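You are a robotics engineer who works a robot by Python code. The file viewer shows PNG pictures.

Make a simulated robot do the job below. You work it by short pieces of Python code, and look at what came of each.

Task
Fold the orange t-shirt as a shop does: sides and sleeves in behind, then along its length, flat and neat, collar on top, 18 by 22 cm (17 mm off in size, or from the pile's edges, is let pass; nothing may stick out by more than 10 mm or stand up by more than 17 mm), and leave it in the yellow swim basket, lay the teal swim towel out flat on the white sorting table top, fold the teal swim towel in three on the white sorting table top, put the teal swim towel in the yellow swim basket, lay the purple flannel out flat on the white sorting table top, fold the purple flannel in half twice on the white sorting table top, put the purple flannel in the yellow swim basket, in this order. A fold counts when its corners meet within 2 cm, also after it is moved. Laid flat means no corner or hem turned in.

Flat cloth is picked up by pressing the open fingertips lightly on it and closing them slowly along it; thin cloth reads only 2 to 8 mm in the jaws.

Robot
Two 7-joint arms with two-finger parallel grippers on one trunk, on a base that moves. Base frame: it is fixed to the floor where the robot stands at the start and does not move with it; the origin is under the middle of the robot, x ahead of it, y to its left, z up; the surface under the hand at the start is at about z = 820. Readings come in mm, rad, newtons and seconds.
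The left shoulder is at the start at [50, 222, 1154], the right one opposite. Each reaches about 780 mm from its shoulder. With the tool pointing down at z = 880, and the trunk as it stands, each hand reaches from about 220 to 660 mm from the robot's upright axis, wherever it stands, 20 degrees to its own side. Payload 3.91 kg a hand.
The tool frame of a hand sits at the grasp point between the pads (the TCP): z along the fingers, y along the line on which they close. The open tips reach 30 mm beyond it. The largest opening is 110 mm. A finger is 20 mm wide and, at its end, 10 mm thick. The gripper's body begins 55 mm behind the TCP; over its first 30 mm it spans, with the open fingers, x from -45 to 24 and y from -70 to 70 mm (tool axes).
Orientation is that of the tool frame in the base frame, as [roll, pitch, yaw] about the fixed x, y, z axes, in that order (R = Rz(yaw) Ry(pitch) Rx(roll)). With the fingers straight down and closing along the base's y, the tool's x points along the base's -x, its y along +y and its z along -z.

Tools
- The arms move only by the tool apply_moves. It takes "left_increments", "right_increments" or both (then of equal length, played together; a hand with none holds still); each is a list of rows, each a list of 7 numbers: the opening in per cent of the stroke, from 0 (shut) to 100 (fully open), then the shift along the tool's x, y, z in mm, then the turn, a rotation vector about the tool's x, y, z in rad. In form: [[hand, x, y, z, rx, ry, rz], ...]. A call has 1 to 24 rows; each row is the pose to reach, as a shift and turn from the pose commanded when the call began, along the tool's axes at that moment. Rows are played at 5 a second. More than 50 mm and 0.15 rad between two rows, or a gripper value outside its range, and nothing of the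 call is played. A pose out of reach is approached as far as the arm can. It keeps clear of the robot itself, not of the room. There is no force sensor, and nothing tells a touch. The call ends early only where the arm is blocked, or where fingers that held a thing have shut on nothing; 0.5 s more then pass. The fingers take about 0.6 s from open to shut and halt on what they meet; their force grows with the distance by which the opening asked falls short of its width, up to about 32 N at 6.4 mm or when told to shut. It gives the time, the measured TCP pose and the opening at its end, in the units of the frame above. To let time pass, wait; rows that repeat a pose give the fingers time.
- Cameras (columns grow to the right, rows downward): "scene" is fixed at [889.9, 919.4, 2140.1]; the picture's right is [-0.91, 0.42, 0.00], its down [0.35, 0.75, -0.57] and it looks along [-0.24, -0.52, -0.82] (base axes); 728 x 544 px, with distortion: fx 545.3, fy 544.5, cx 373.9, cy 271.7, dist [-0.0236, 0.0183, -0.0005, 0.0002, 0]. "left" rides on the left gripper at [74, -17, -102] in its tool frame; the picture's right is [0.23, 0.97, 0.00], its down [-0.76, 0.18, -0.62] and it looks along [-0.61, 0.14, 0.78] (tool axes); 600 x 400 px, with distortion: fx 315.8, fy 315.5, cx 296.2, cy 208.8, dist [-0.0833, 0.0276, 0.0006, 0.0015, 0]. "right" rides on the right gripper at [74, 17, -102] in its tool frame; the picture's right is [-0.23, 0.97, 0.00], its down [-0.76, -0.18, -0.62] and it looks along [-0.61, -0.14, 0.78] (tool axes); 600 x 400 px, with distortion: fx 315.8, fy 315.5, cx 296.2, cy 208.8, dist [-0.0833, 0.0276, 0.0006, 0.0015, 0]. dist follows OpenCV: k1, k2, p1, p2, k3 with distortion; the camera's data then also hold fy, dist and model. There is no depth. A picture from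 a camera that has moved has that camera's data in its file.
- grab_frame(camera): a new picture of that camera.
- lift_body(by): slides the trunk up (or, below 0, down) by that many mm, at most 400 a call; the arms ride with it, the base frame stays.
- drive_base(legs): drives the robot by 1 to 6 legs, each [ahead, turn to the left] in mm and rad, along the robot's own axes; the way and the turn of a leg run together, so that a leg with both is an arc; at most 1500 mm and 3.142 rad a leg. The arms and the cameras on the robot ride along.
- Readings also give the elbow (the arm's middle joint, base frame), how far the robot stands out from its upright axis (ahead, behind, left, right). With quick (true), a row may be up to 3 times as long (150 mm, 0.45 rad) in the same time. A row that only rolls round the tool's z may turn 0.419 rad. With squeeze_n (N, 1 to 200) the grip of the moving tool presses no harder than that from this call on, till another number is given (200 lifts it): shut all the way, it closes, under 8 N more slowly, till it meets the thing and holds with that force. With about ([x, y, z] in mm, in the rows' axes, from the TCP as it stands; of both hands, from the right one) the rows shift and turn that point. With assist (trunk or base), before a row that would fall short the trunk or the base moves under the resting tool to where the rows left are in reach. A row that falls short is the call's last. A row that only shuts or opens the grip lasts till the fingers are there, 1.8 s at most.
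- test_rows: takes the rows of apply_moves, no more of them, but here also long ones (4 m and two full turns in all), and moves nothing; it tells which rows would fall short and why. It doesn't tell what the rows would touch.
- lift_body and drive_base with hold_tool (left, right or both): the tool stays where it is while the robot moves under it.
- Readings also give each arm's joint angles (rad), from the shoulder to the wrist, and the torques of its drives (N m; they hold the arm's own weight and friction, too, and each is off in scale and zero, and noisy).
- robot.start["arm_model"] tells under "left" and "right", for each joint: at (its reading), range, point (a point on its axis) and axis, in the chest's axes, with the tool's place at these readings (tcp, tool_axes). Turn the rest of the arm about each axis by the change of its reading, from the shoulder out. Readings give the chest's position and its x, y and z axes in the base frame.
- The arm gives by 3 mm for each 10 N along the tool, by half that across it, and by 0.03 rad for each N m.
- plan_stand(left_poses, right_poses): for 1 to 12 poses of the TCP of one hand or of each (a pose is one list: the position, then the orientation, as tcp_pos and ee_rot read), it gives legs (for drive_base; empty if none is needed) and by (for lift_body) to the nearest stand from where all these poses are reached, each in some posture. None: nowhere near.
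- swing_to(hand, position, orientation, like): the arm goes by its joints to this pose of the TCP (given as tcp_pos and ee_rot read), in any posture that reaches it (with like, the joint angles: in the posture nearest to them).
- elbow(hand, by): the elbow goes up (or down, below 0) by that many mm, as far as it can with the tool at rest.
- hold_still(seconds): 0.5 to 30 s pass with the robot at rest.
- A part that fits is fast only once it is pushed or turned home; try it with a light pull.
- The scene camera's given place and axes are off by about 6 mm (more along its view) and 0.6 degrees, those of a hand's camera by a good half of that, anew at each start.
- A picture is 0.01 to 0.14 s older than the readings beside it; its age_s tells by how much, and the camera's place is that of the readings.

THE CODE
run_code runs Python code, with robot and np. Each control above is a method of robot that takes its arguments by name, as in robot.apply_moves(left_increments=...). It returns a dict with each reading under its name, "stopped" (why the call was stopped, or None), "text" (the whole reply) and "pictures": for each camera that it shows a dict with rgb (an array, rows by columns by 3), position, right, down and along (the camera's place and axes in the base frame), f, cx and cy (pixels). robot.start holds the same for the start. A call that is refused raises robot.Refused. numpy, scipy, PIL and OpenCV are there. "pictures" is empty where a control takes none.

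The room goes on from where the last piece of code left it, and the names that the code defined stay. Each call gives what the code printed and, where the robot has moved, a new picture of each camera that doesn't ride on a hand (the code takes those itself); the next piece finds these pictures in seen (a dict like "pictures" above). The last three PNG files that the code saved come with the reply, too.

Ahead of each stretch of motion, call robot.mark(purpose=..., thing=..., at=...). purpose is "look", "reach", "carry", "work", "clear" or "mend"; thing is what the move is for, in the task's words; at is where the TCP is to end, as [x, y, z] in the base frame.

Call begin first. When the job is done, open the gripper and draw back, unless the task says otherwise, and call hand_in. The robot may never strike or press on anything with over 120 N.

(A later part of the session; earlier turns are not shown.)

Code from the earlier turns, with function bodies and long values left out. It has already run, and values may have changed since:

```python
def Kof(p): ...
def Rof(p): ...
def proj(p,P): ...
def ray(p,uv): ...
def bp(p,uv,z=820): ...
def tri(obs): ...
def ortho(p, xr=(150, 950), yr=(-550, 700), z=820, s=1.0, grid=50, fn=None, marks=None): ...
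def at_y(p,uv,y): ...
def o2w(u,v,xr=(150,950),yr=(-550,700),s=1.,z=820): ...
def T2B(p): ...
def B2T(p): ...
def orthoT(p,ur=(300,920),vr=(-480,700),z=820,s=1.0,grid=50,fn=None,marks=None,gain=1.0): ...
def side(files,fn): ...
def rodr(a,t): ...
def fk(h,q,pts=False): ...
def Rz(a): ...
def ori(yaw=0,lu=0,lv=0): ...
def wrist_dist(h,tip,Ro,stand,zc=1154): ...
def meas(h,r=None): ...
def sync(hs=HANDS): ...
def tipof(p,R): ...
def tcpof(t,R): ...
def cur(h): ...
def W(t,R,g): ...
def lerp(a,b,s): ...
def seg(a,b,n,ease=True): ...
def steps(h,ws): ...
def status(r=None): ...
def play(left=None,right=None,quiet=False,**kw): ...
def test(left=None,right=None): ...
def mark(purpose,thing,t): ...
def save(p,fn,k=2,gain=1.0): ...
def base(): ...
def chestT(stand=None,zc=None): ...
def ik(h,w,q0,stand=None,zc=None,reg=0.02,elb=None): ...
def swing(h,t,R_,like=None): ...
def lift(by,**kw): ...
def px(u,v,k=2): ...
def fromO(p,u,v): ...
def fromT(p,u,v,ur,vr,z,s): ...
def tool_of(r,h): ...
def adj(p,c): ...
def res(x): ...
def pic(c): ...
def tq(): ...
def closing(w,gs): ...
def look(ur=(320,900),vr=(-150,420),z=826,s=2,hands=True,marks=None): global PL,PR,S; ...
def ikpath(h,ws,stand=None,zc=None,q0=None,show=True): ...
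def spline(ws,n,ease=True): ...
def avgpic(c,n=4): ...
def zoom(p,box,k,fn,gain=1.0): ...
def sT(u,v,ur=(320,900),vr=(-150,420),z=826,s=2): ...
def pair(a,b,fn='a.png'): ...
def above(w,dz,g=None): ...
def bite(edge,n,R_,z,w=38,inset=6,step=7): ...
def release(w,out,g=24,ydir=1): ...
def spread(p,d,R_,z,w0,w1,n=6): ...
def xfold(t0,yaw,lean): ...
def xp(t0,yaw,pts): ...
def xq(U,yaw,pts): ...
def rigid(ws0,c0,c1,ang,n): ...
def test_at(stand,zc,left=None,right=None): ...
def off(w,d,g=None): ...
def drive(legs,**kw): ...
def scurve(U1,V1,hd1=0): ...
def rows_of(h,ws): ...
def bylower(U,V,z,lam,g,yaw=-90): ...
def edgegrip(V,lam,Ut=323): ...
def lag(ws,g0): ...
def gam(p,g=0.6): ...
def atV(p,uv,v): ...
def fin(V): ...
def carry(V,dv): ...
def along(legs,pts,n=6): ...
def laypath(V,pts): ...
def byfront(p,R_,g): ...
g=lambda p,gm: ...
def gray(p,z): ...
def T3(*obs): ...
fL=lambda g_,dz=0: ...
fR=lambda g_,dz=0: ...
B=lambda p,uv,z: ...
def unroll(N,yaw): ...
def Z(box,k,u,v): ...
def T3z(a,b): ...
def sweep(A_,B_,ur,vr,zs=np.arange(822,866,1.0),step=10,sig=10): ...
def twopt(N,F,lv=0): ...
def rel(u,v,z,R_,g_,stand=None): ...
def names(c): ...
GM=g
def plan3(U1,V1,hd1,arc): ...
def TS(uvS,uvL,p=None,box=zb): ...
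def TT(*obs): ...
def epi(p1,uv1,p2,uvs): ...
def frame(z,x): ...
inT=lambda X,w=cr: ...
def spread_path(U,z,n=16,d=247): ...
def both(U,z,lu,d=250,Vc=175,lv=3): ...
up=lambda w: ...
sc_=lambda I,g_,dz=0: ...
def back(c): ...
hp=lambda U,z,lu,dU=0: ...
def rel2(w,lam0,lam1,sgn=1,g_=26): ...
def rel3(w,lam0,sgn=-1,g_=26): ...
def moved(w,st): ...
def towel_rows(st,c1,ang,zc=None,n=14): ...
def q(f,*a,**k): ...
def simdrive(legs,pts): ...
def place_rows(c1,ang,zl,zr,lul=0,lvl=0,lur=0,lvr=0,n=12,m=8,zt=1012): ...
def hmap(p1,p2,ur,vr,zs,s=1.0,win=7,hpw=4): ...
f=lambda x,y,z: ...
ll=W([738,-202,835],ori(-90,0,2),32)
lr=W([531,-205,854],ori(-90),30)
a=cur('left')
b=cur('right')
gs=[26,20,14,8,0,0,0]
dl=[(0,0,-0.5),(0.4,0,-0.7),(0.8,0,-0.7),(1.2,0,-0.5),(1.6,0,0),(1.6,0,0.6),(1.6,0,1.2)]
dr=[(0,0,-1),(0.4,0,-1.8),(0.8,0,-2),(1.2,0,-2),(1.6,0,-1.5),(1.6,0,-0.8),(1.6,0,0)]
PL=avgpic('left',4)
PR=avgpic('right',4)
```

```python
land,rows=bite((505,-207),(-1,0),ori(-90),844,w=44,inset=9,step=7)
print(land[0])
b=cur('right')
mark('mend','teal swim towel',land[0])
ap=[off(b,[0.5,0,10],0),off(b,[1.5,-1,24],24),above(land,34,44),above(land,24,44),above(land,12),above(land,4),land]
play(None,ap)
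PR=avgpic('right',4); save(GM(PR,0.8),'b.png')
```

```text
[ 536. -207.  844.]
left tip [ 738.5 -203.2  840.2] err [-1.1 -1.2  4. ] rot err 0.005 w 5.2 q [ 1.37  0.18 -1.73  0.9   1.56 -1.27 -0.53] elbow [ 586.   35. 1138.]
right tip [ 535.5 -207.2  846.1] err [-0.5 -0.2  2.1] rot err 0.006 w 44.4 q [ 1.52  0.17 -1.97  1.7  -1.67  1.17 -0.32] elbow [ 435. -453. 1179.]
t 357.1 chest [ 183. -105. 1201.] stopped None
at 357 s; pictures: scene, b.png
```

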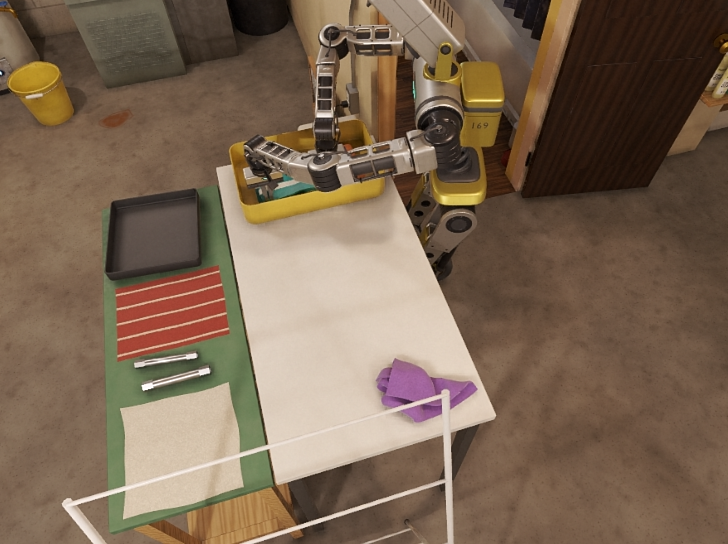

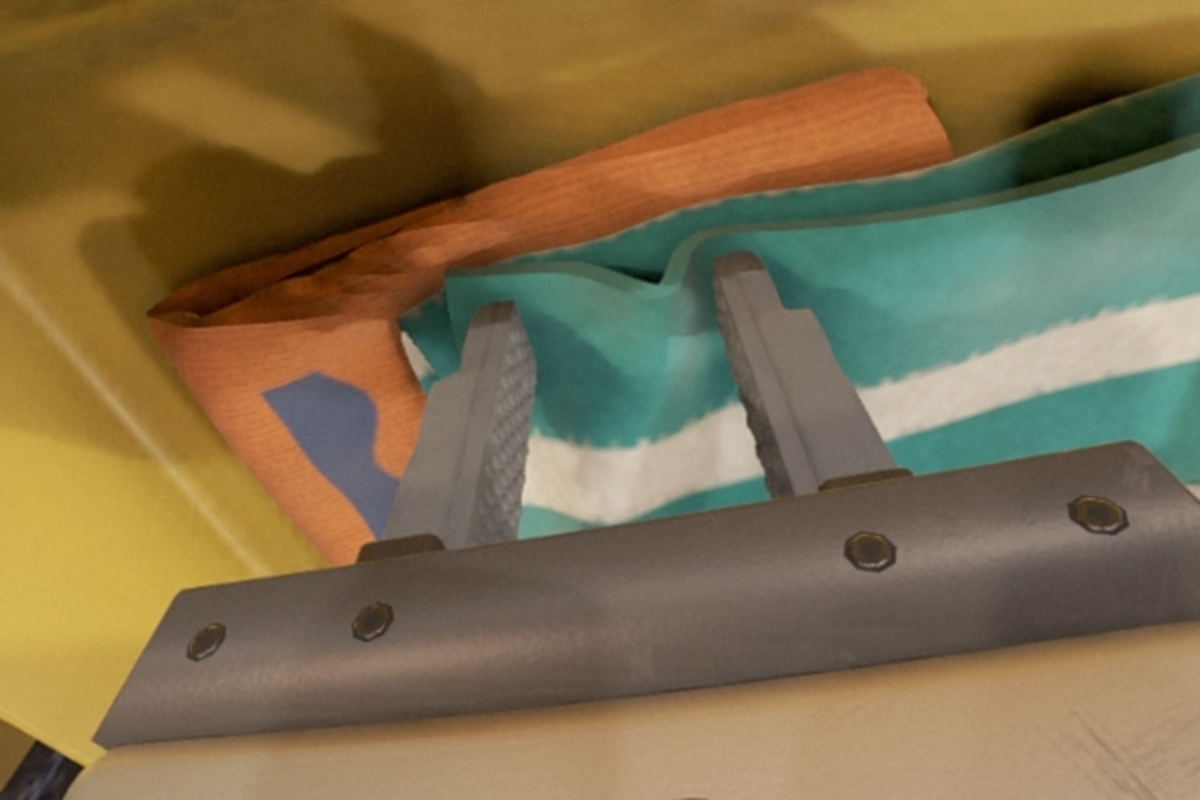

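```python
Rq=ori(-90)
rows=[W([539,-207,845.5],Rq,38),W([541.5,-207,847],Rq,28),W([544,-207,848.5],Rq,18),W([546,-207,849.5],Rq,8),W([546.5,-207,850],Rq,0),W([546.5,-207,851],Rq,0)]
play(None,rows)
PR=avgpic('right',4); save(GM(PR,0.8),'b.png')
```

```text
left tip [ 738.6 -203.3  840.2] err [-1.  -1.3  4. ] rot err 0.007 w 5.2 q [ 1.37  0.18 -1.73  0.9   1.56 -1.27 -0.53] elbow [ 585.   36. 1138.]
right tip [ 546.7 -207.6  852. ] err [ 0.2 -0.6  1. ] rot err 0.006 w 7.0 q [ 1.53  0.16 -1.96  1.67 -1.66  1.18 -0.35] elbow [ 437. -451. 1181.]
t 358.9 chest [ 183. -105. 1201.] stopped None
at 359 s; pictures: scene, b.png
```

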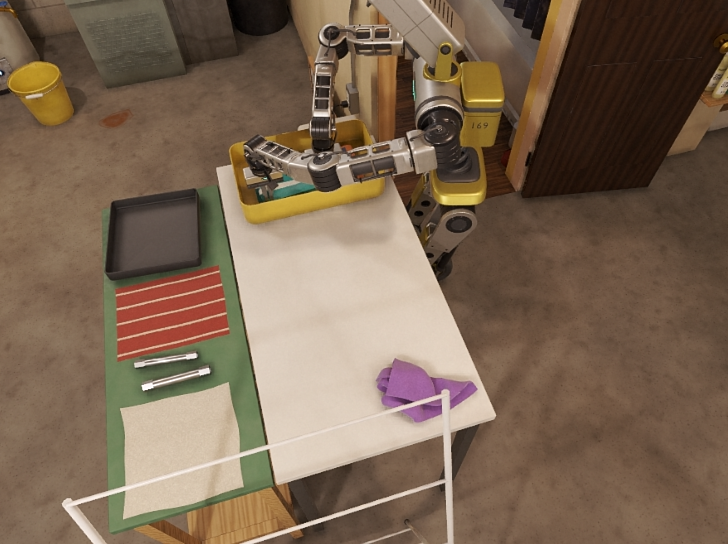

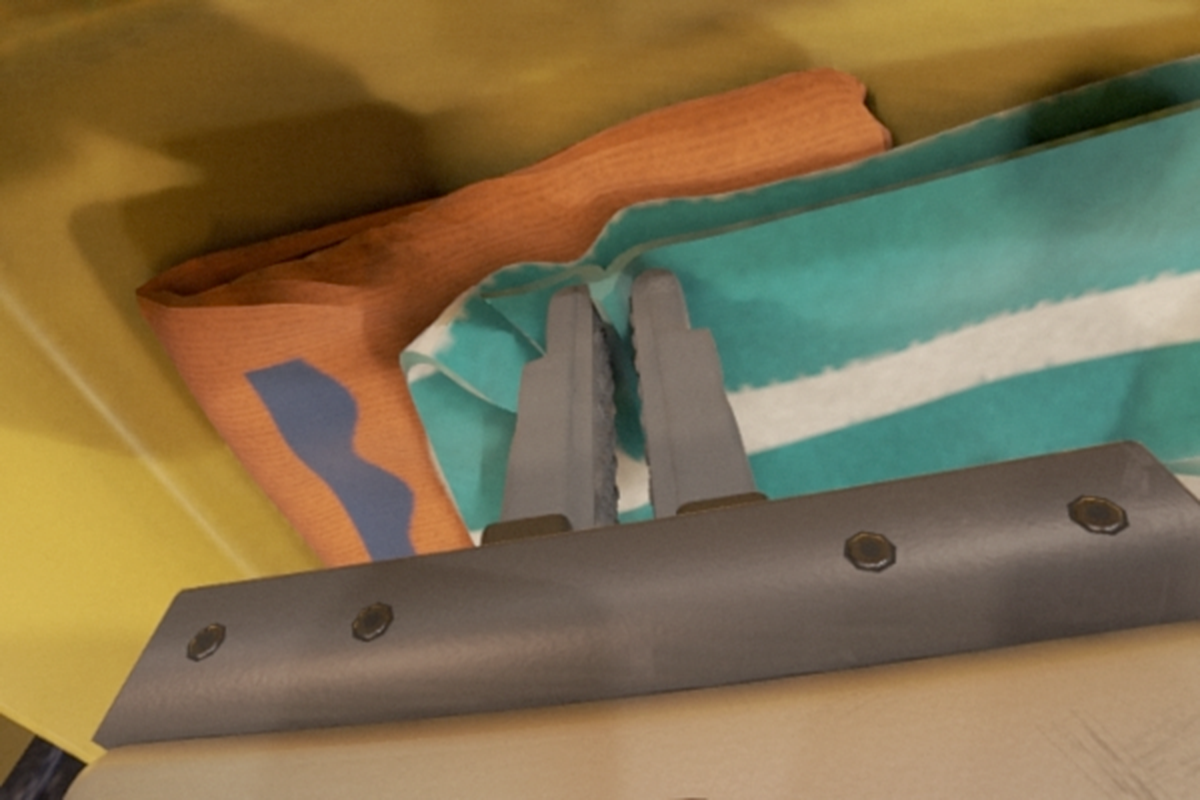

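```python
a=cur('left'); b=cur('right')
mark('mend','teal swim towel',(642,-215,900))
play(seg(a,W([736,-215,895],a[1],0),5),seg(b,W([550,-216,902],b[1],0),5))
PL=avgpic('left',4); PR=avgpic('right',4); save(GM(PL,0.8),'a.png'); save(GM(PR,0.8),'b.png')
```

```text
left tip [ 735.8 -215.2  895.3] err [-0.2 -0.2  0.3] rot err 0.006 w 3.3 q [ 1.46  0.18 -1.68  0.97  1.57 -1.38 -0.48] elbow [ 590.   35. 1165.]
right tip [ 550.6 -217.3  902.8] err [ 0.6 -1.3  0.8] rot err 0.004 w 6.3 q [ 1.62  0.22 -1.88  1.73 -1.57  1.26 -0.38] elbow [ 430. -465. 1210.]
t 360.4 chest [ 184. -105. 1201.] stopped None
at 361 s; pictures: scene, a.png, b.png
```

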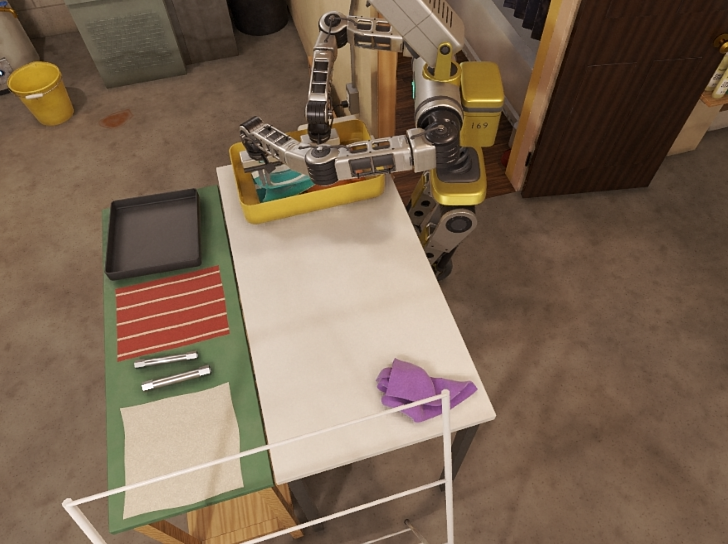

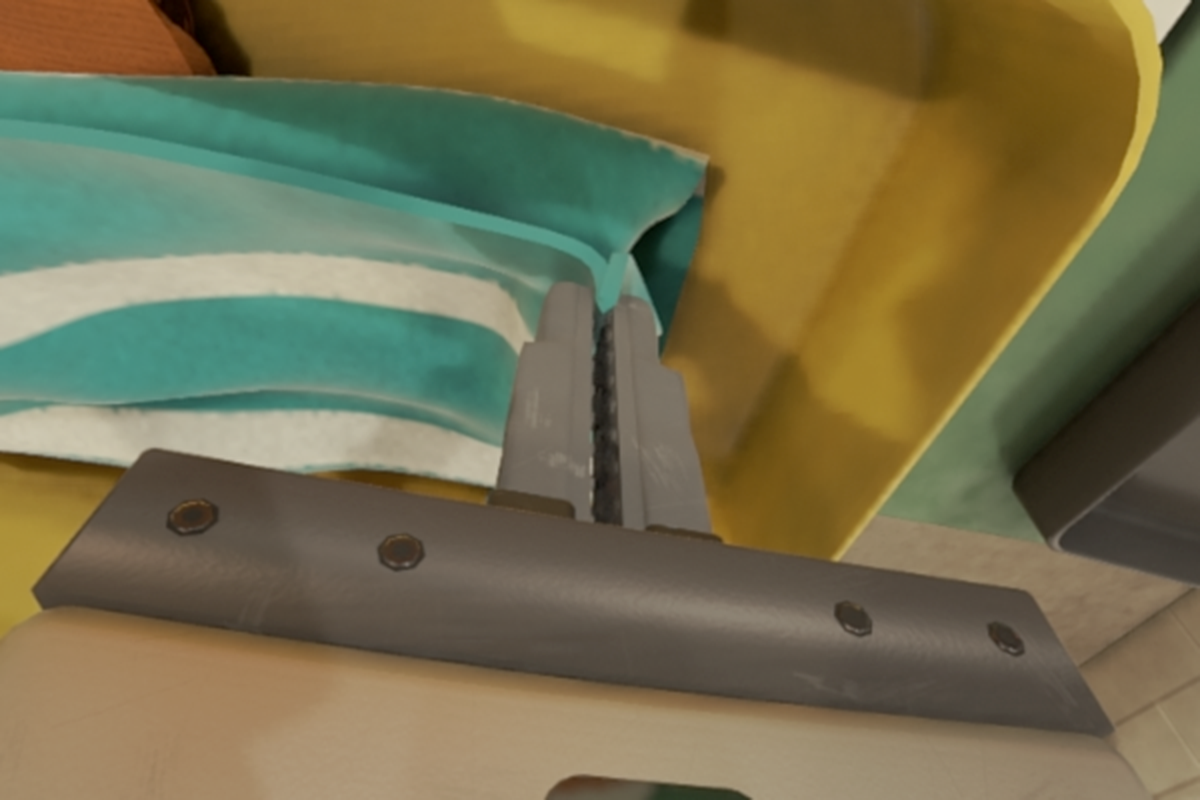

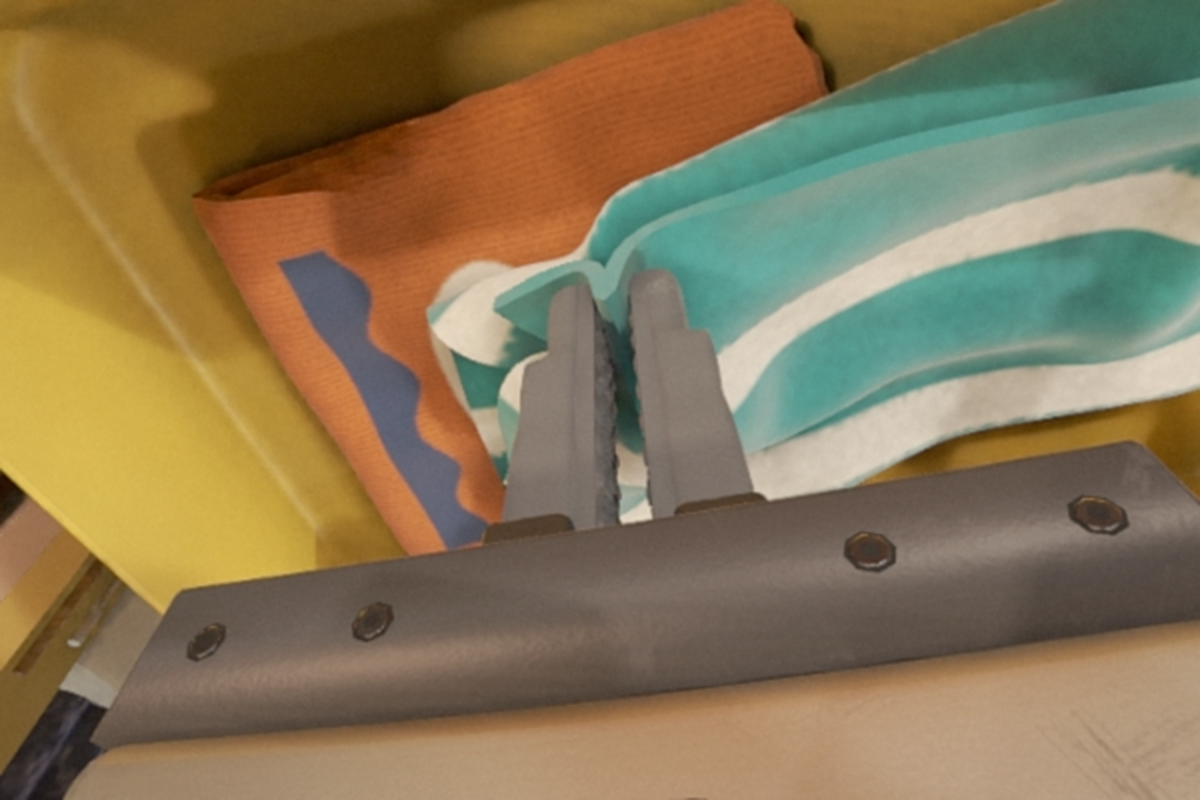

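```python
a=cur('left'); b=cur('right')
mark('mend','teal swim towel',(547,-208,865))
dn=seg(b,W([548,-208,853],Rq,0),4)
Rr=dn+[W([547,-208,854],Rq,14),W([546.5,-208,857],Rq,17),W([546.5,-207,861],Rq,17),W([546.5,-207,864],Rq,17)]
Ll=seg(a,W([733,-207,862],a[1],0),4)
play(Ll,Rr)
PR=avgpic('right',4); save(GM(PR,0.8),'b.png'); zoom(GM(PR,0.7),(200,90,400,260),5,'a.png')
```

```text
left tip [ 733. -207.  862.] err [-0.  0.  0.] rot err 0.007 w 3.3 q [ 1.4   0.2  -1.69  0.97  1.53 -1.32 -0.48] elbow [ 588.   40. 1147.]
right tip [ 547.1 -207.4  864.3] err [ 0.6 -0.4  0.3] rot err 0.003 w 17.4 q [ 1.55  0.17 -1.93  1.68 -1.64  1.21 -0.35] elbow [ 436. -453. 1187.]
t 362.4 chest [ 184. -105. 1201.] stopped None
at 363 s; pictures: scene, b.png, a.png
```

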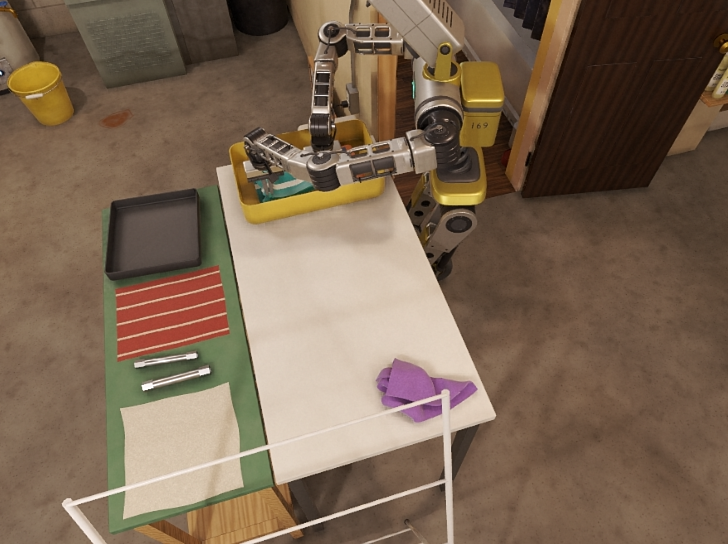

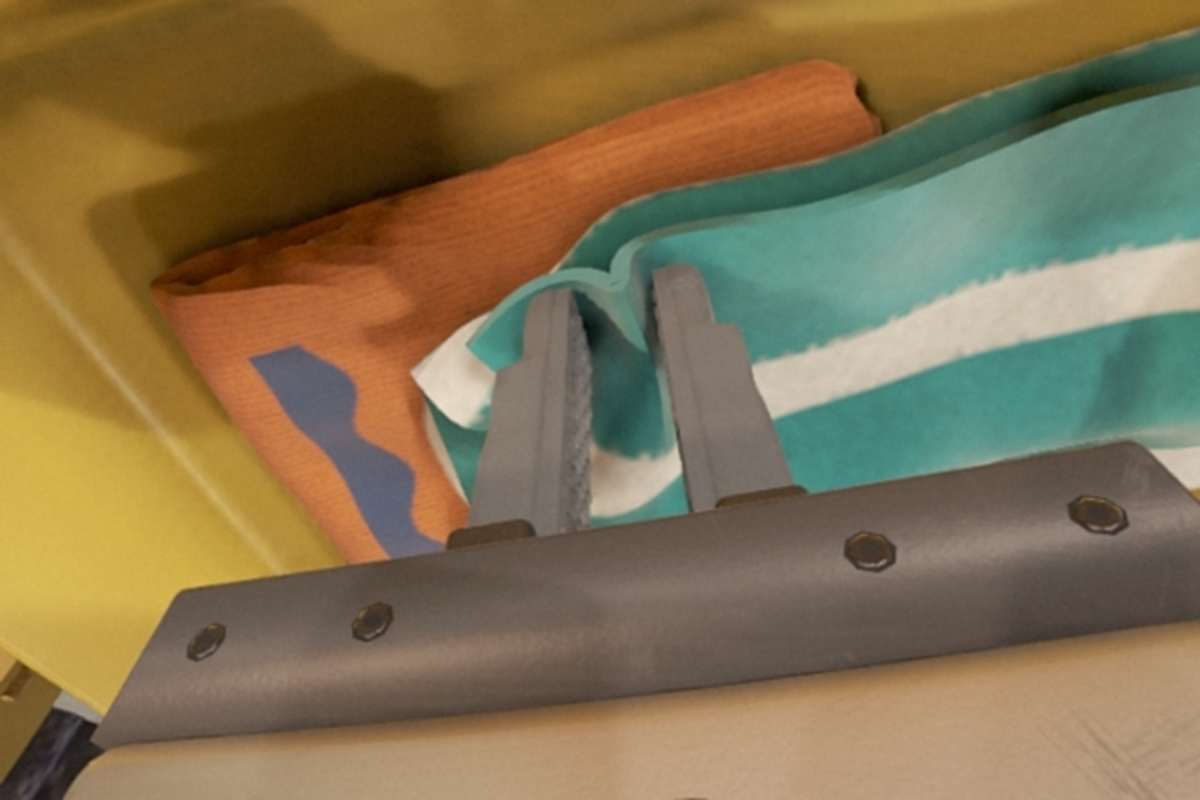

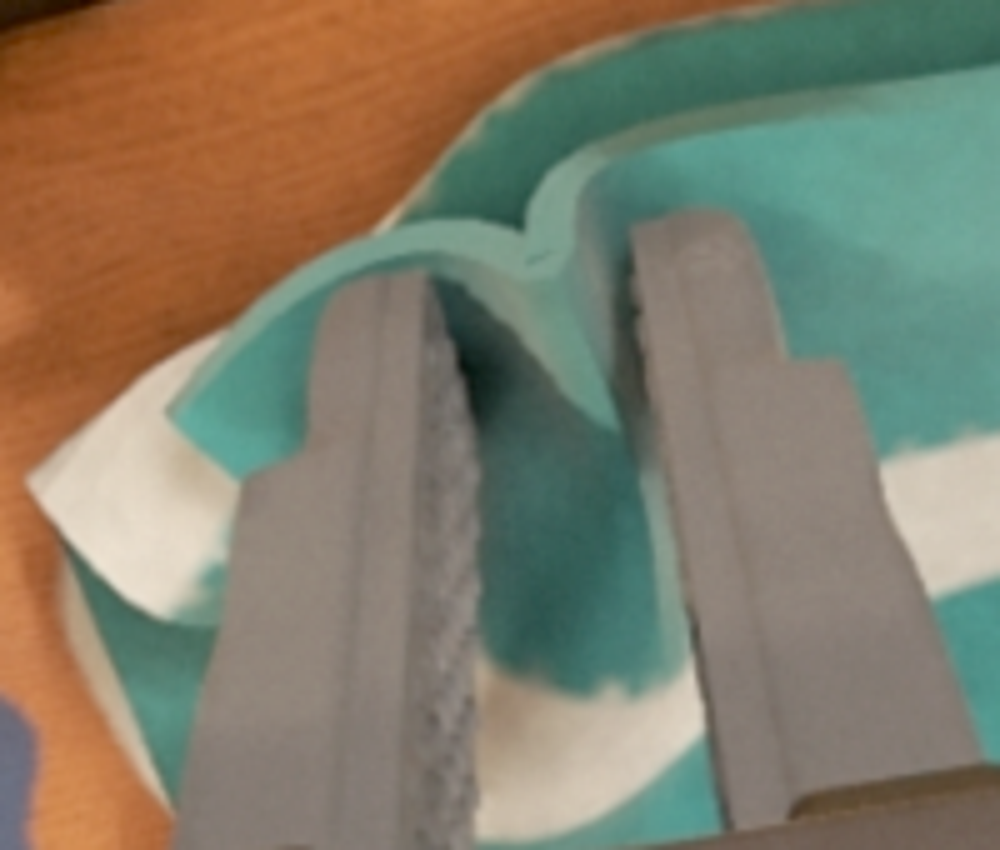

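```python
a=cur('left')
Rr=[W([548,-207,864],Rq,8),W([549.5,-207,864],Rq,0),W([550,-207,865],Rq,0),W([550,-207.5,867],Rq,0)]
Rr+=seg(Rr[-1],W([550,-218,915],Rq,0),4)
Ll=[a]*4+seg(a,W([733,-218,910],a[1],0),4)
play(Ll,Rr)
PL=avgpic('left',4); PR=avgpic('right',4); save(GM(PL,0.8),'a.png'); save(GM(PR,0.8),'b.png')
```

```text
left tip [ 733.  -218.1  909.9] err [ 0.  -0.1 -0.1] rot err 0.005 w 3.3 q [ 1.49  0.19 -1.69  1.    1.59 -1.39 -0.46] elbow [ 591.   37. 1174.]
right tip [ 550.4 -218.5  915. ] err [ 0.4 -0.5  0. ] rot err 0.003 w 7.0 q [ 1.65  0.22 -1.88  1.74 -1.54  1.27 -0.38] elbow [ 428. -466. 1219.]
t 364.7 chest [ 184. -105. 1200.] stopped None
at 365 s; pictures: scene, a.png, b.png
```

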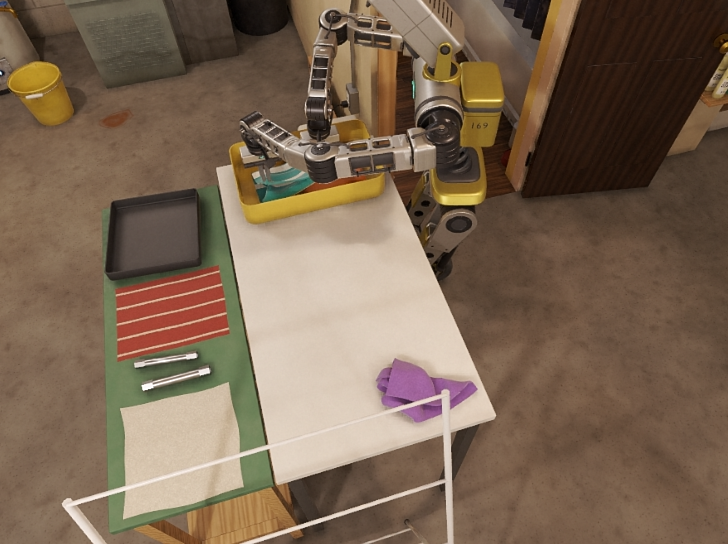

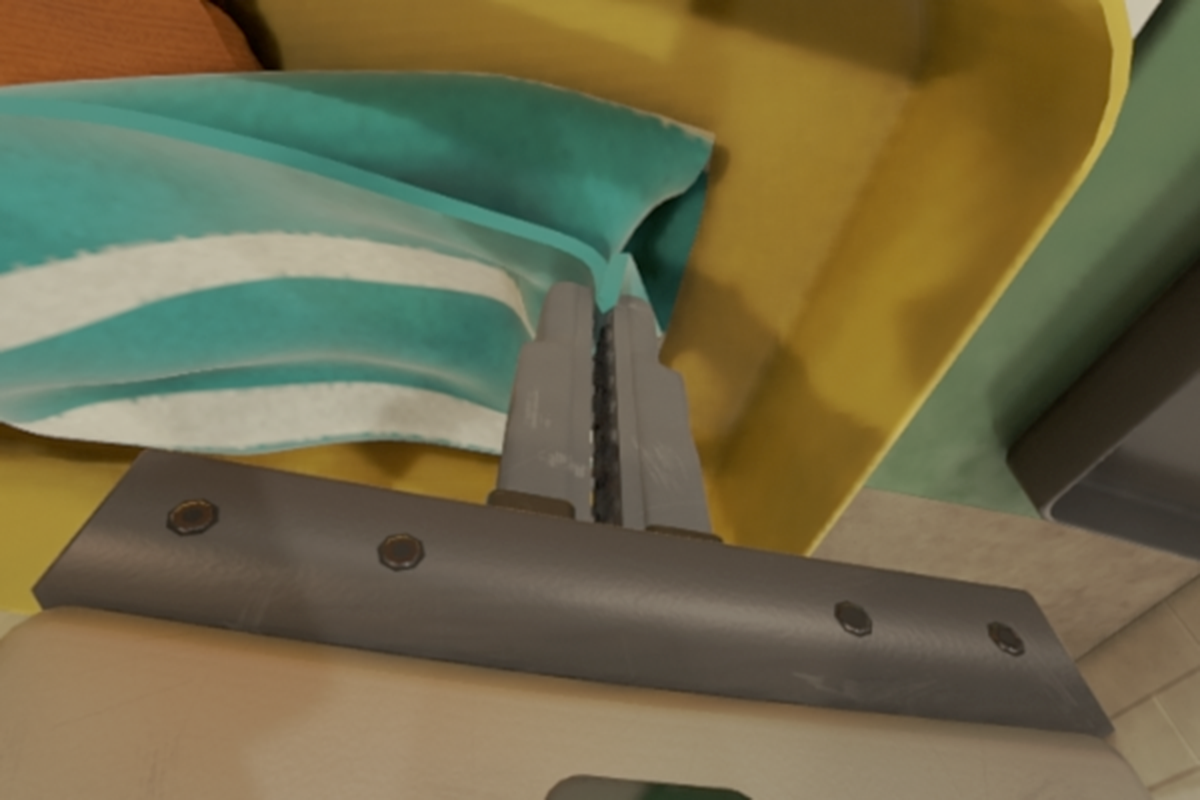

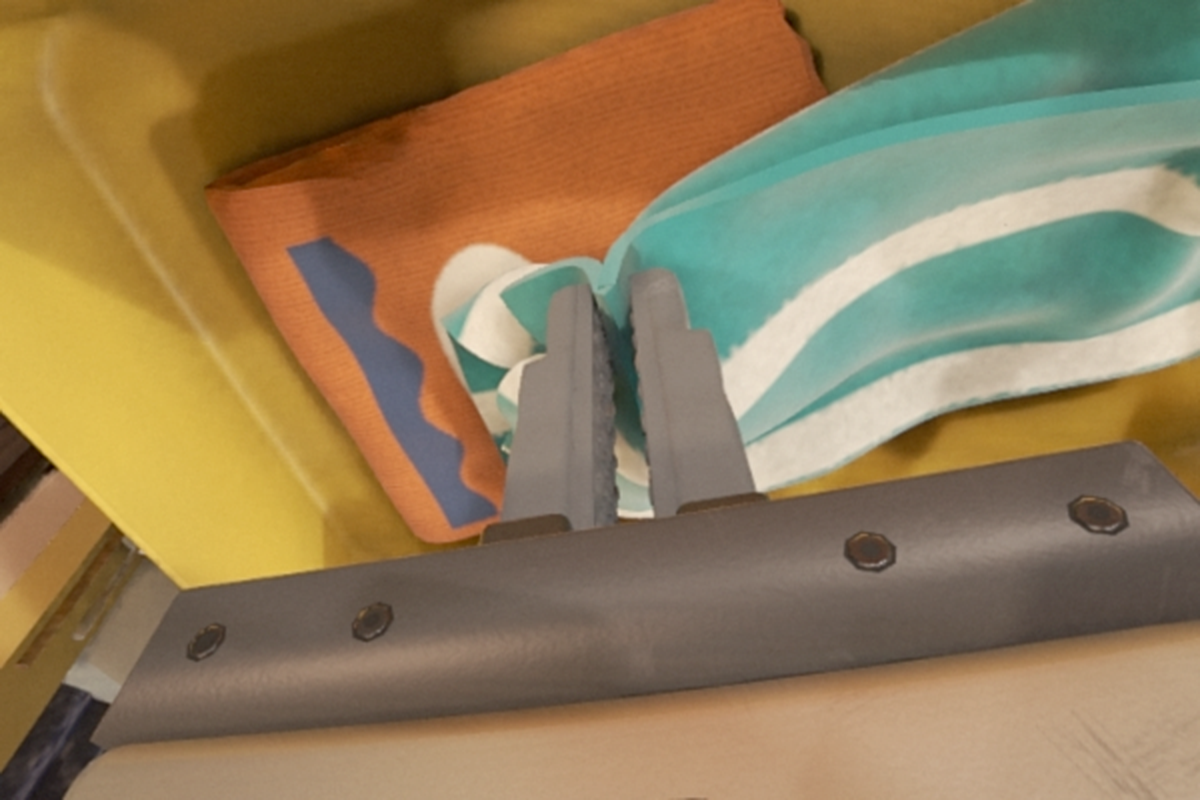

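```python
a=cur('left'); b=cur('right')
for (lul,lvl,lur,lvr,zt) in [(-15,25,-20,0,1240),(-25,30,-30,0,1240),(-25,30,-35,-10,1250)]:
    tl=W([700,-190,zt],ori(-80,lul,lvl),0); tr=W([530,-245,zt],ori(-80,lur,lvr),0)
    Ll=spline([a,W([728,-232,1040],ori(-90,lul*0.3,lvl*0.4),0),tl],12); Rr=spline([b,W([548,-238,1042],ori(-90,lur*0.3,lvr*0.4),0),tr],12)
    print(steps('left',Ll),steps('right',Rr)); r=test(Ll,Rr); _=ikpath('right',Rr[3::4]); _=ikpath('left',Ll[3::4])
```

```text
(np.float64(34.459209988399316), 0.05954661682714226) (np.float64(33.965531066347324), 0.049252231181065774)
every row is in reach
   right [ 549. -236. 1019.] [ 1.85  0.34 -1.74  1.87 -1.42  1.39 -0.38] 0.0 [ 403. -493. 1276.]
   right [ 541. -243. 1151.] [ 2.08  0.41 -1.55  1.89 -1.28  1.55 -0.48] 0.0 [ 367. -502. 1337.]
   right [ 530. -245. 1240.] [ 2.22  0.43 -1.43  1.82 -1.2   1.65 -0.59] 0.0 [ 341. -499. 1372.]
   left [ 729. -231. 1015.] [ 1.65  0.28 -1.59  1.18  1.64 -1.44 -0.36] 0.0 [ 595.   63. 1223.]
   left [ 717. -220. 1149.] [ 1.84  0.43 -1.46  1.38  1.7  -1.48 -0.19] 0.0 [ 587.  110. 1277.]
   left [ 700. -190. 1240.] [ 1.97  0.55 -1.36  1.49  1.75 -1.52 -0.07] 0.0 [ 572.  151. 1306.]
(np.float64(34.27541567841114), 0.07687947871553201) (np.float64(33.82374327933831), 0.06631417281547411)
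every row is in reach
   right [ 549. -236. 1019.] [ 1.86  0.35 -1.75  1.91 -1.46  1.37 -0.34] 0.0 [ 401. -495. 1278.]
   right [ 541. -243. 1151.] [ 2.1   0.44 -1.56  1.99 -1.37  1.49 -0.4 ] 0.0 [ 358. -509. 1341.]
   right [ 530. -245. 1240.] [ 2.25  0.49 -1.43  1.98 -1.33  1.56 -0.5 ] 0.0 [ 326. -512. 1374.]
   left [ 729. -231. 1015.] [ 1.65  0.32 -1.6   1.25  1.6  -1.39 -0.32] 0.0 [ 596.   74. 1223.]
   left [ 717. -220. 1150.] [ 1.83  0.5  -1.46  1.54  1.59 -1.38 -0.1 ] 0.0 [ 586.  131. 1272.]
   left [ 700. -190. 1240.] [ 1.95  0.65 -1.35  1.71  1.58 -1.38  0.04] 0.0 [ 569.  178. 1296.]
(np.float64(35.3036965505856), 0.07599149089003573) (np.float64(34.73768558859622), 0.07672539034567445)
every row is in reach
   right [ 549. -236. 1021.] [ 1.85  0.4  -1.73  1.95 -1.48  1.32 -0.35] 0.0 [ 393. -508. 1274.]
   right [ 541. -243. 1158.] [ 2.07  0.55 -1.52  2.07 -1.4   1.39 -0.4 ] 0.0 [ 342. -534. 1329.]
   right [ 530. -245. 1250.] [ 2.21  0.62 -1.37  2.07 -1.36  1.42 -0.49] 0.0 [ 308. -543. 1354.]
   left [ 729. -232. 1017.] [ 1.65  0.32 -1.59  1.26  1.6  -1.39 -0.32] 0.0 [ 596.   74. 1224.]
   left [ 716. -220. 1156.] [ 1.84  0.5  -1.45  1.53  1.59 -1.39 -0.1 ] 0.0 [ 586.  131. 1275.]
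   left [ 700. -190. 1250.] [ 1.96  0.64 -1.34  1.68  1.6  -1.4   0.03] 0.0 [ 568.  175. 1301.]
at 365 s; pictures: scene
```

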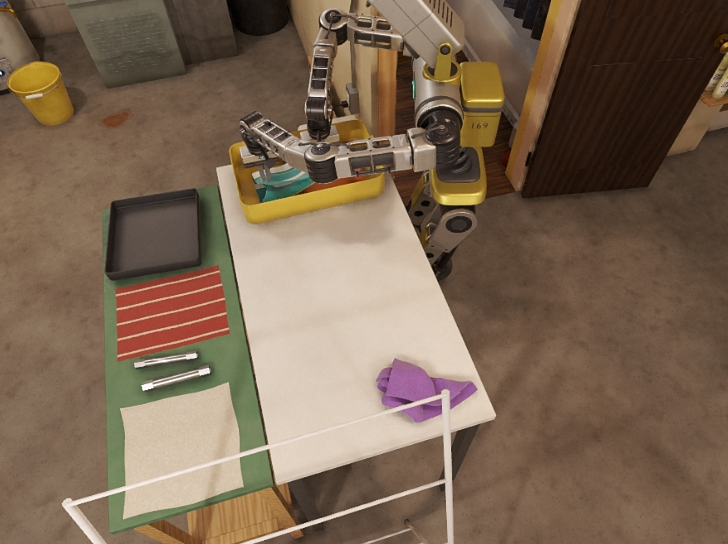

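```python
lul,lvl,lur,lvr,zt=-20,25,-22,0,1240
tl=W([700,-190,zt],ori(-80,lul,lvl),0); tr=W([530,-245,zt],ori(-80,lur,lvr),0)
Ll=spline([a,W([728,-232,1040],ori(-90,lul*0.3,lvl*0.4),0),tl],14); Rr=spline([b,W([548,-238,1042],ori(-90,lur*0.3,lvr*0.4),0),tr],14)
mark('mend','teal swim towel',(615,-218,1240))
play(Ll,Rr)
look(ur=(320,900),vr=(-560,-20),z=838,s=2)
```

```text
left tip [ 700.5 -189.9 1239.9] err [ 0.5  0.1 -0.1] rot err 0.006 w 3.0 q [ 1.98  0.57 -1.38  1.57  1.67 -1.48 -0.02] elbow [ 569.  158. 1308.]
right tip [ 530.9 -245.8 1240.2] err [ 0.9 -0.8  0.2] rot err 0.008 w 6.3 q [ 2.22  0.44 -1.42  1.84 -1.23  1.65 -0.58] elbow [ 339. -502. 1371.]
t 368.2 chest [ 184. -105. 1200.] stopped None
at 369 s; pictures: scene, b.png, c.png, a.png
```

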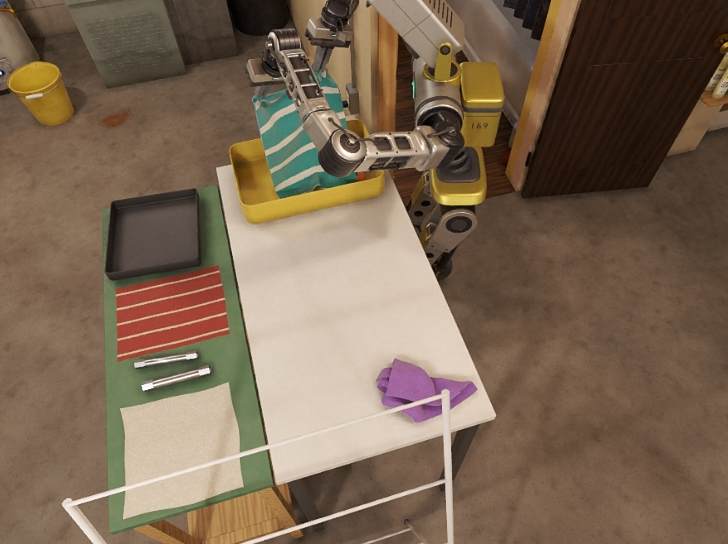

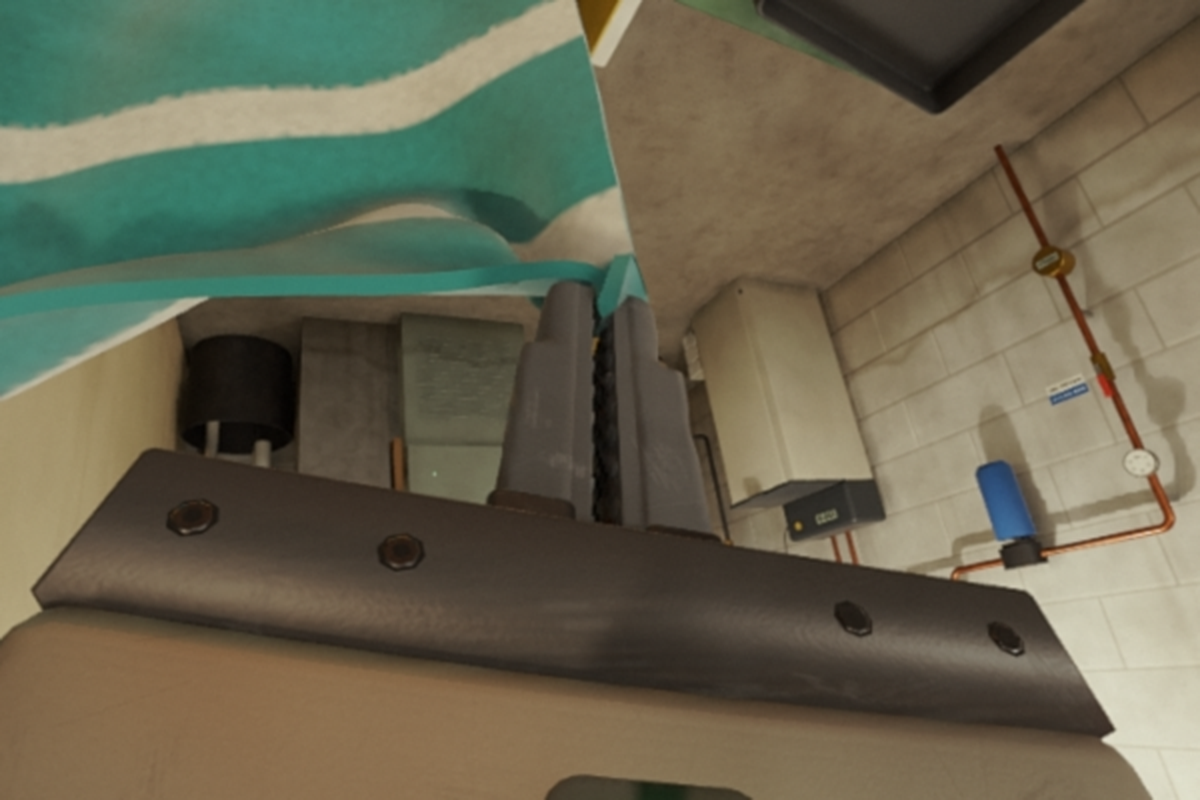

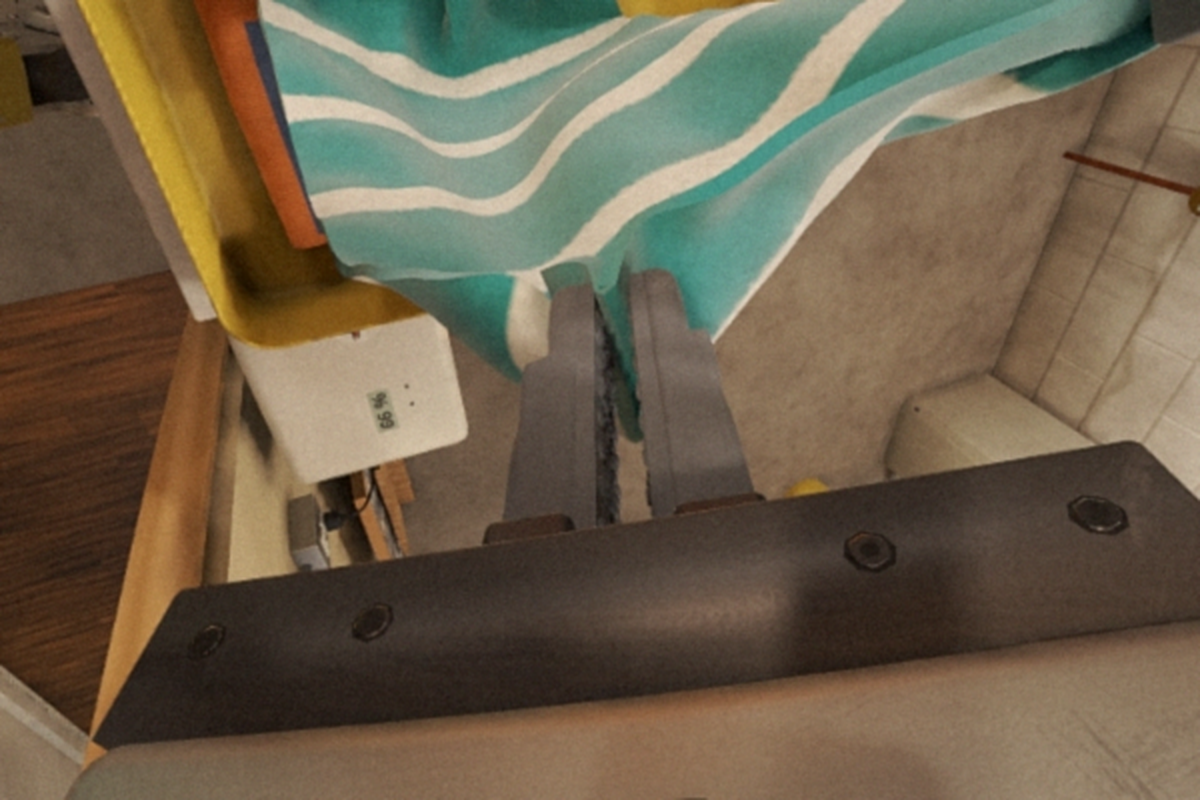

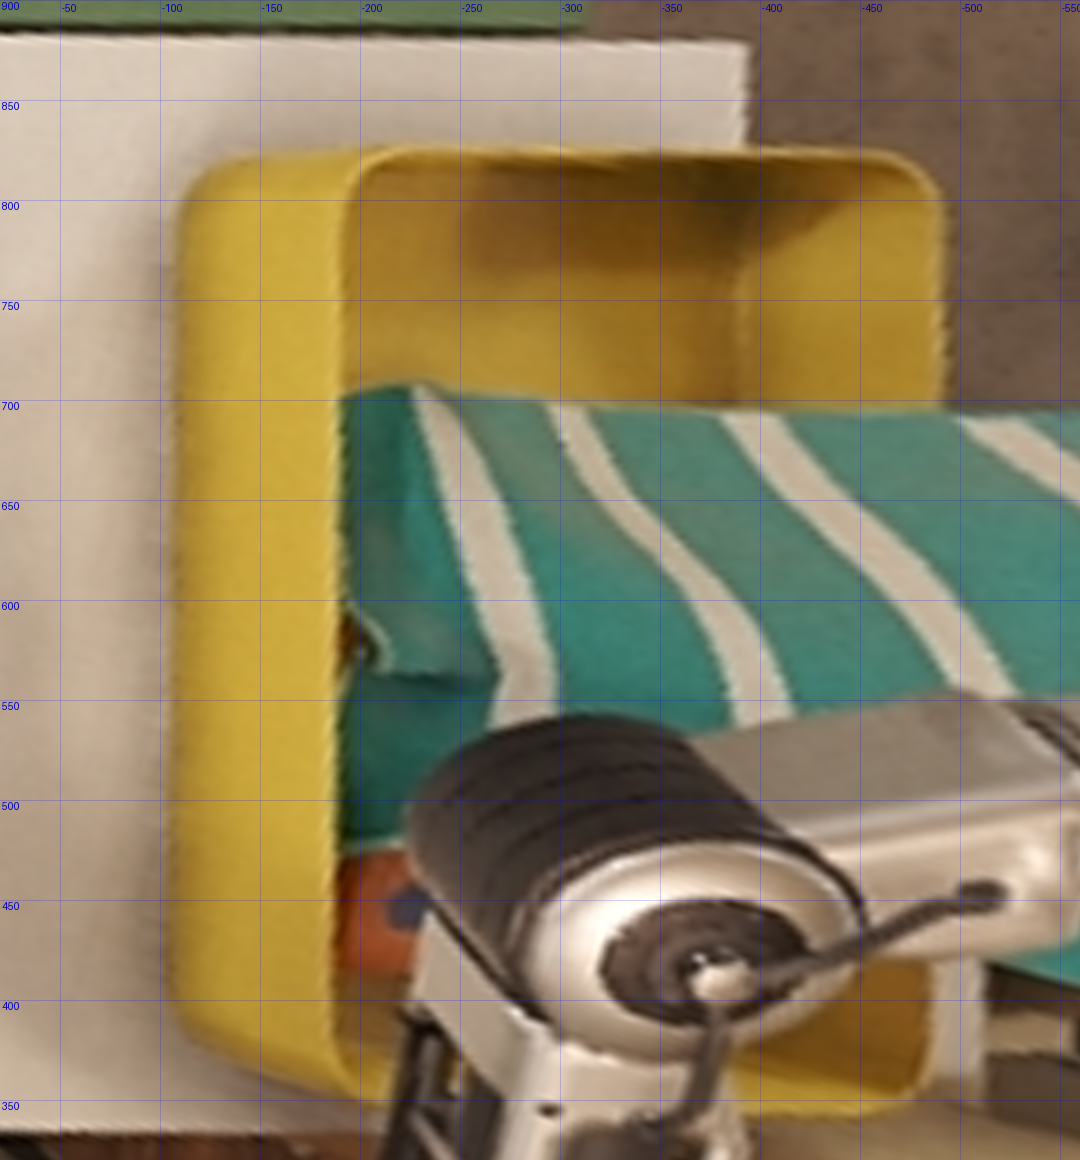

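```python
a=cur('left'); b=cur('right')
tl=W([680,-160,1385],ori(-65,-35,28),0); tr=W([535,-262,1385],ori(-65,-38,-2),0)
print(np.linalg.norm(tl[0]-tr[0]),np.linalg.norm(a[0]-b[0]))
Ll=spline([a,W([697,-185,1320],ori(-76,-28,27),0),tl],8); Rr=spline([b,W([532,-247,1320],ori(-76,-31,0),0),tr],8)
print(steps('left',Ll),steps('right',Rr)); r=test(Ll,Rr); _=ikpath('right',Rr[3::4]); _=ikpath('left',Ll[3::4])
if 'every row' in r['text']:
    mark('mend','teal swim towel',(607,-211,1385)); play(Ll,Rr)
```

```text
177.28226081590904 178.67568385205638
(np.float64(22.695411167967062), 0.06321096996307549) (np.float64(22.324560237741576), 0.06868732513566274)
every row is in reach
   right [ 532. -247. 1319.] [ 2.34  0.43 -1.34  1.74 -1.25  1.7  -0.7 ] 0.0 [ 318. -494. 1397.]
   right [ 535. -262. 1385.] [ 2.4   0.46 -1.28  1.62 -1.28  1.73 -1.  ] 0.0 [ 302. -495. 1408.]
   left [ 697. -185. 1321.] [ 2.12  0.54 -1.34  1.51  1.65 -1.53  0.04] 0.0 [ 554.  154. 1343.]
   left [ 680. -160. 1385.] [ 2.25  0.57 -1.3   1.5   1.64 -1.59  0.21] 0.0 [ 534.  167. 1368.]
left tip [ 679.8 -160.3 1384.9] err [-0.2 -0.3 -0.1] rot err 0.002 w 3.3 q [ 2.24  0.56 -1.29  1.5   1.64 -1.6   0.22] elbow [ 535.  165. 1368.]
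right tip [ 535.7 -261.8 1385.1] err [0.7 0.2 0.1] rot err 0.002 w 6.3 q [ 2.4   0.45 -1.28  1.61 -1.29  1.73 -1.  ] elbow [ 303. -494. 1408.]
t 373.8 chest [ 184. -105. 1200.] stopped None
at 374 s; pictures: scene
```

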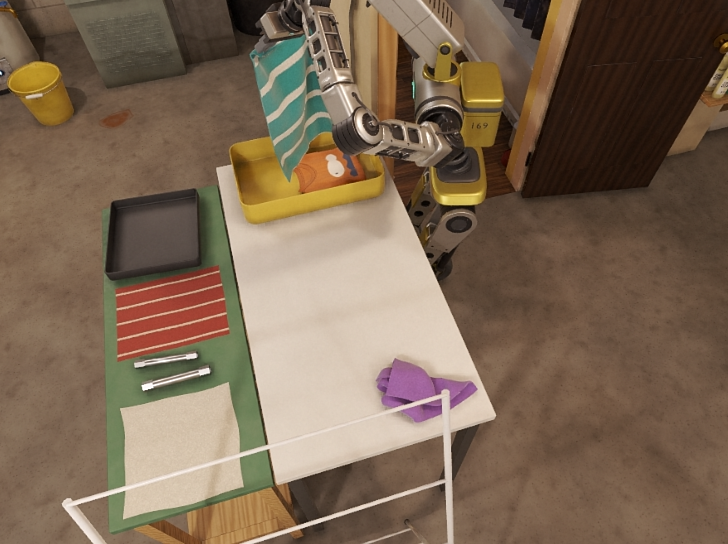

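```python
def rev_arc(U1,V1,h1):
    U0,V0,h0=base(); d=np.array([U0-U1,V0-V1]); hm=np.degrees(np.arctan2(d[1],d[0])); t=np.radians(2*(hm-h0))
    Lc=np.linalg.norm(d)/np.sinc(t/2/np.pi)
    return [[-Lc,t],[0,np.radians(h1-h0)-t]]
legs=rev_arc(-135,85,0); print(np.round(legs,2))
o=simdrive(legs,[(0,0),(232,-336),(-290,0),(-290,-250),(-290,250)]); print(o[::10].round().reshape(-1,10))
mark('mend','teal swim towel',(300,100,1385))
r=drive(legs); status()
```

```text
[[-373.33   -0.45]
 [   0.      0.76]]
[[ 174. -101.  289. -493. -101.  -10. -180. -247.  -22.  228.]
 [  88.  -67.  157. -469. -175.   55. -280. -172.  -70.  282.]
 [   5.  -23.   29. -430. -242.  128. -372.  -85. -112.  342.]
 [ -71.   30.  -94. -377. -300.  208. -454.   10. -147.  406.]
 [-135.   85. -191. -319. -349.  281. -518.   97. -180.  465.]
 [-135.   85. -114. -323. -382.  237. -513.   24. -251.  450.]
 [-135.   85.  -37. -311. -406.  188. -495.  -46. -318.  421.]
 [-135.   85.   36. -286. -421.  134. -463. -112. -378.  381.]]
base [-137.8   85.    -0.4] None
left tip [ 353.2  182.5 1384.4] err [0. 0. 0.] rot err 0.0 w 3.3 q [ 2.24  0.56 -1.29  1.5   1.64 -1.6   0.22] elbow [ 117.  450. 1367.]
right tip [ 244.9   41.5 1385. ] err [0. 0. 0.] rot err 0.0 w 6.3 q [ 2.4   0.45 -1.27  1.62 -1.29  1.73 -1.  ] elbow [  93. -250. 1408.]
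t 378.6 chest [-137.   87. 1200.] stopped None
at 379 s; pictures: scene
```

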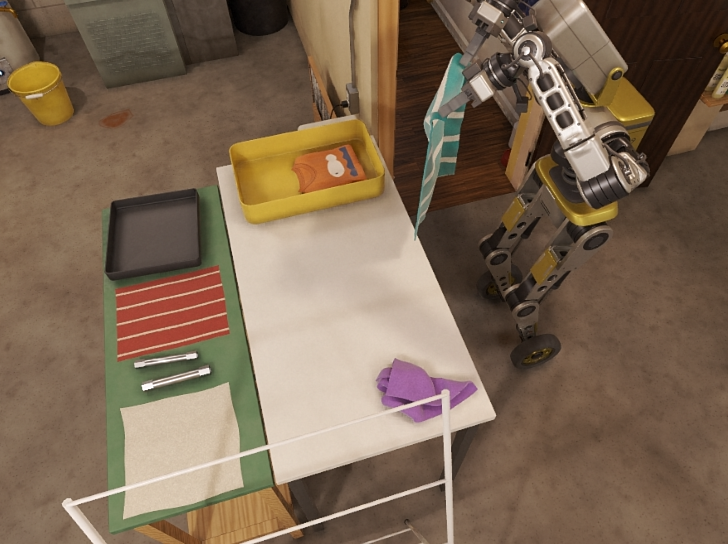

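```python
a=cur('left'); b=cur('right')
tl=W([268,194,1030],ori(0,-12),0); tr=W([268,14,1030],ori(0,-12),0)
ml=lerp(a,tl,0.35); mr=lerp(b,tr,0.35); ml=W([292,192,1325],ml[1],0); mr=W([250,19,1325],mr[1],0)
Ll=spline([a,ml,tl],14); Rr=spline([b,mr,tr],14)
print(steps('left',Ll),steps('right',Rr),[round(np.linalg.norm(x[0]-y[0])) for x,y in zip(Ll,Rr)]); r=test(Ll,Rr)
if 'every row' in r['text']:
    mark('mend','teal swim towel',(268,104,1030)); play(Ll,Rr)
    PL=pic('left'); PR=pic('right'); save(PL,'a.png'); save(PR,'b.png')
```

```text
(np.float64(34.92450174429802), 0.09637491004364981) (np.float64(33.52086854501072), 0.10474091212263632) [176, 176, 177, 179, 179, 179, 179, 179, 180, 180, 180, 180, 180, 180]
every row is in reach
left tip [ 268.   193.9 1030. ] err [ 0.  -0.1 -0. ] rot err 0.007 w 3.3 q [ 1.8   0.66 -1.66  2.08  1.54 -1.49  1.42] elbow [ 155.  476. 1254.]
right tip [ 268.1   14.  1029.7] err [ 0.1 -0.  -0.3] rot err 0.001 w 6.3 q [ 1.77  0.53 -1.63  2.01 -1.61  1.51 -1.67] elbow [ 172. -271. 1252.]
t 385.8 chest [-137.   87. 1200.] stopped None
at 386 s; pictures: scene, a.png, b.png
```

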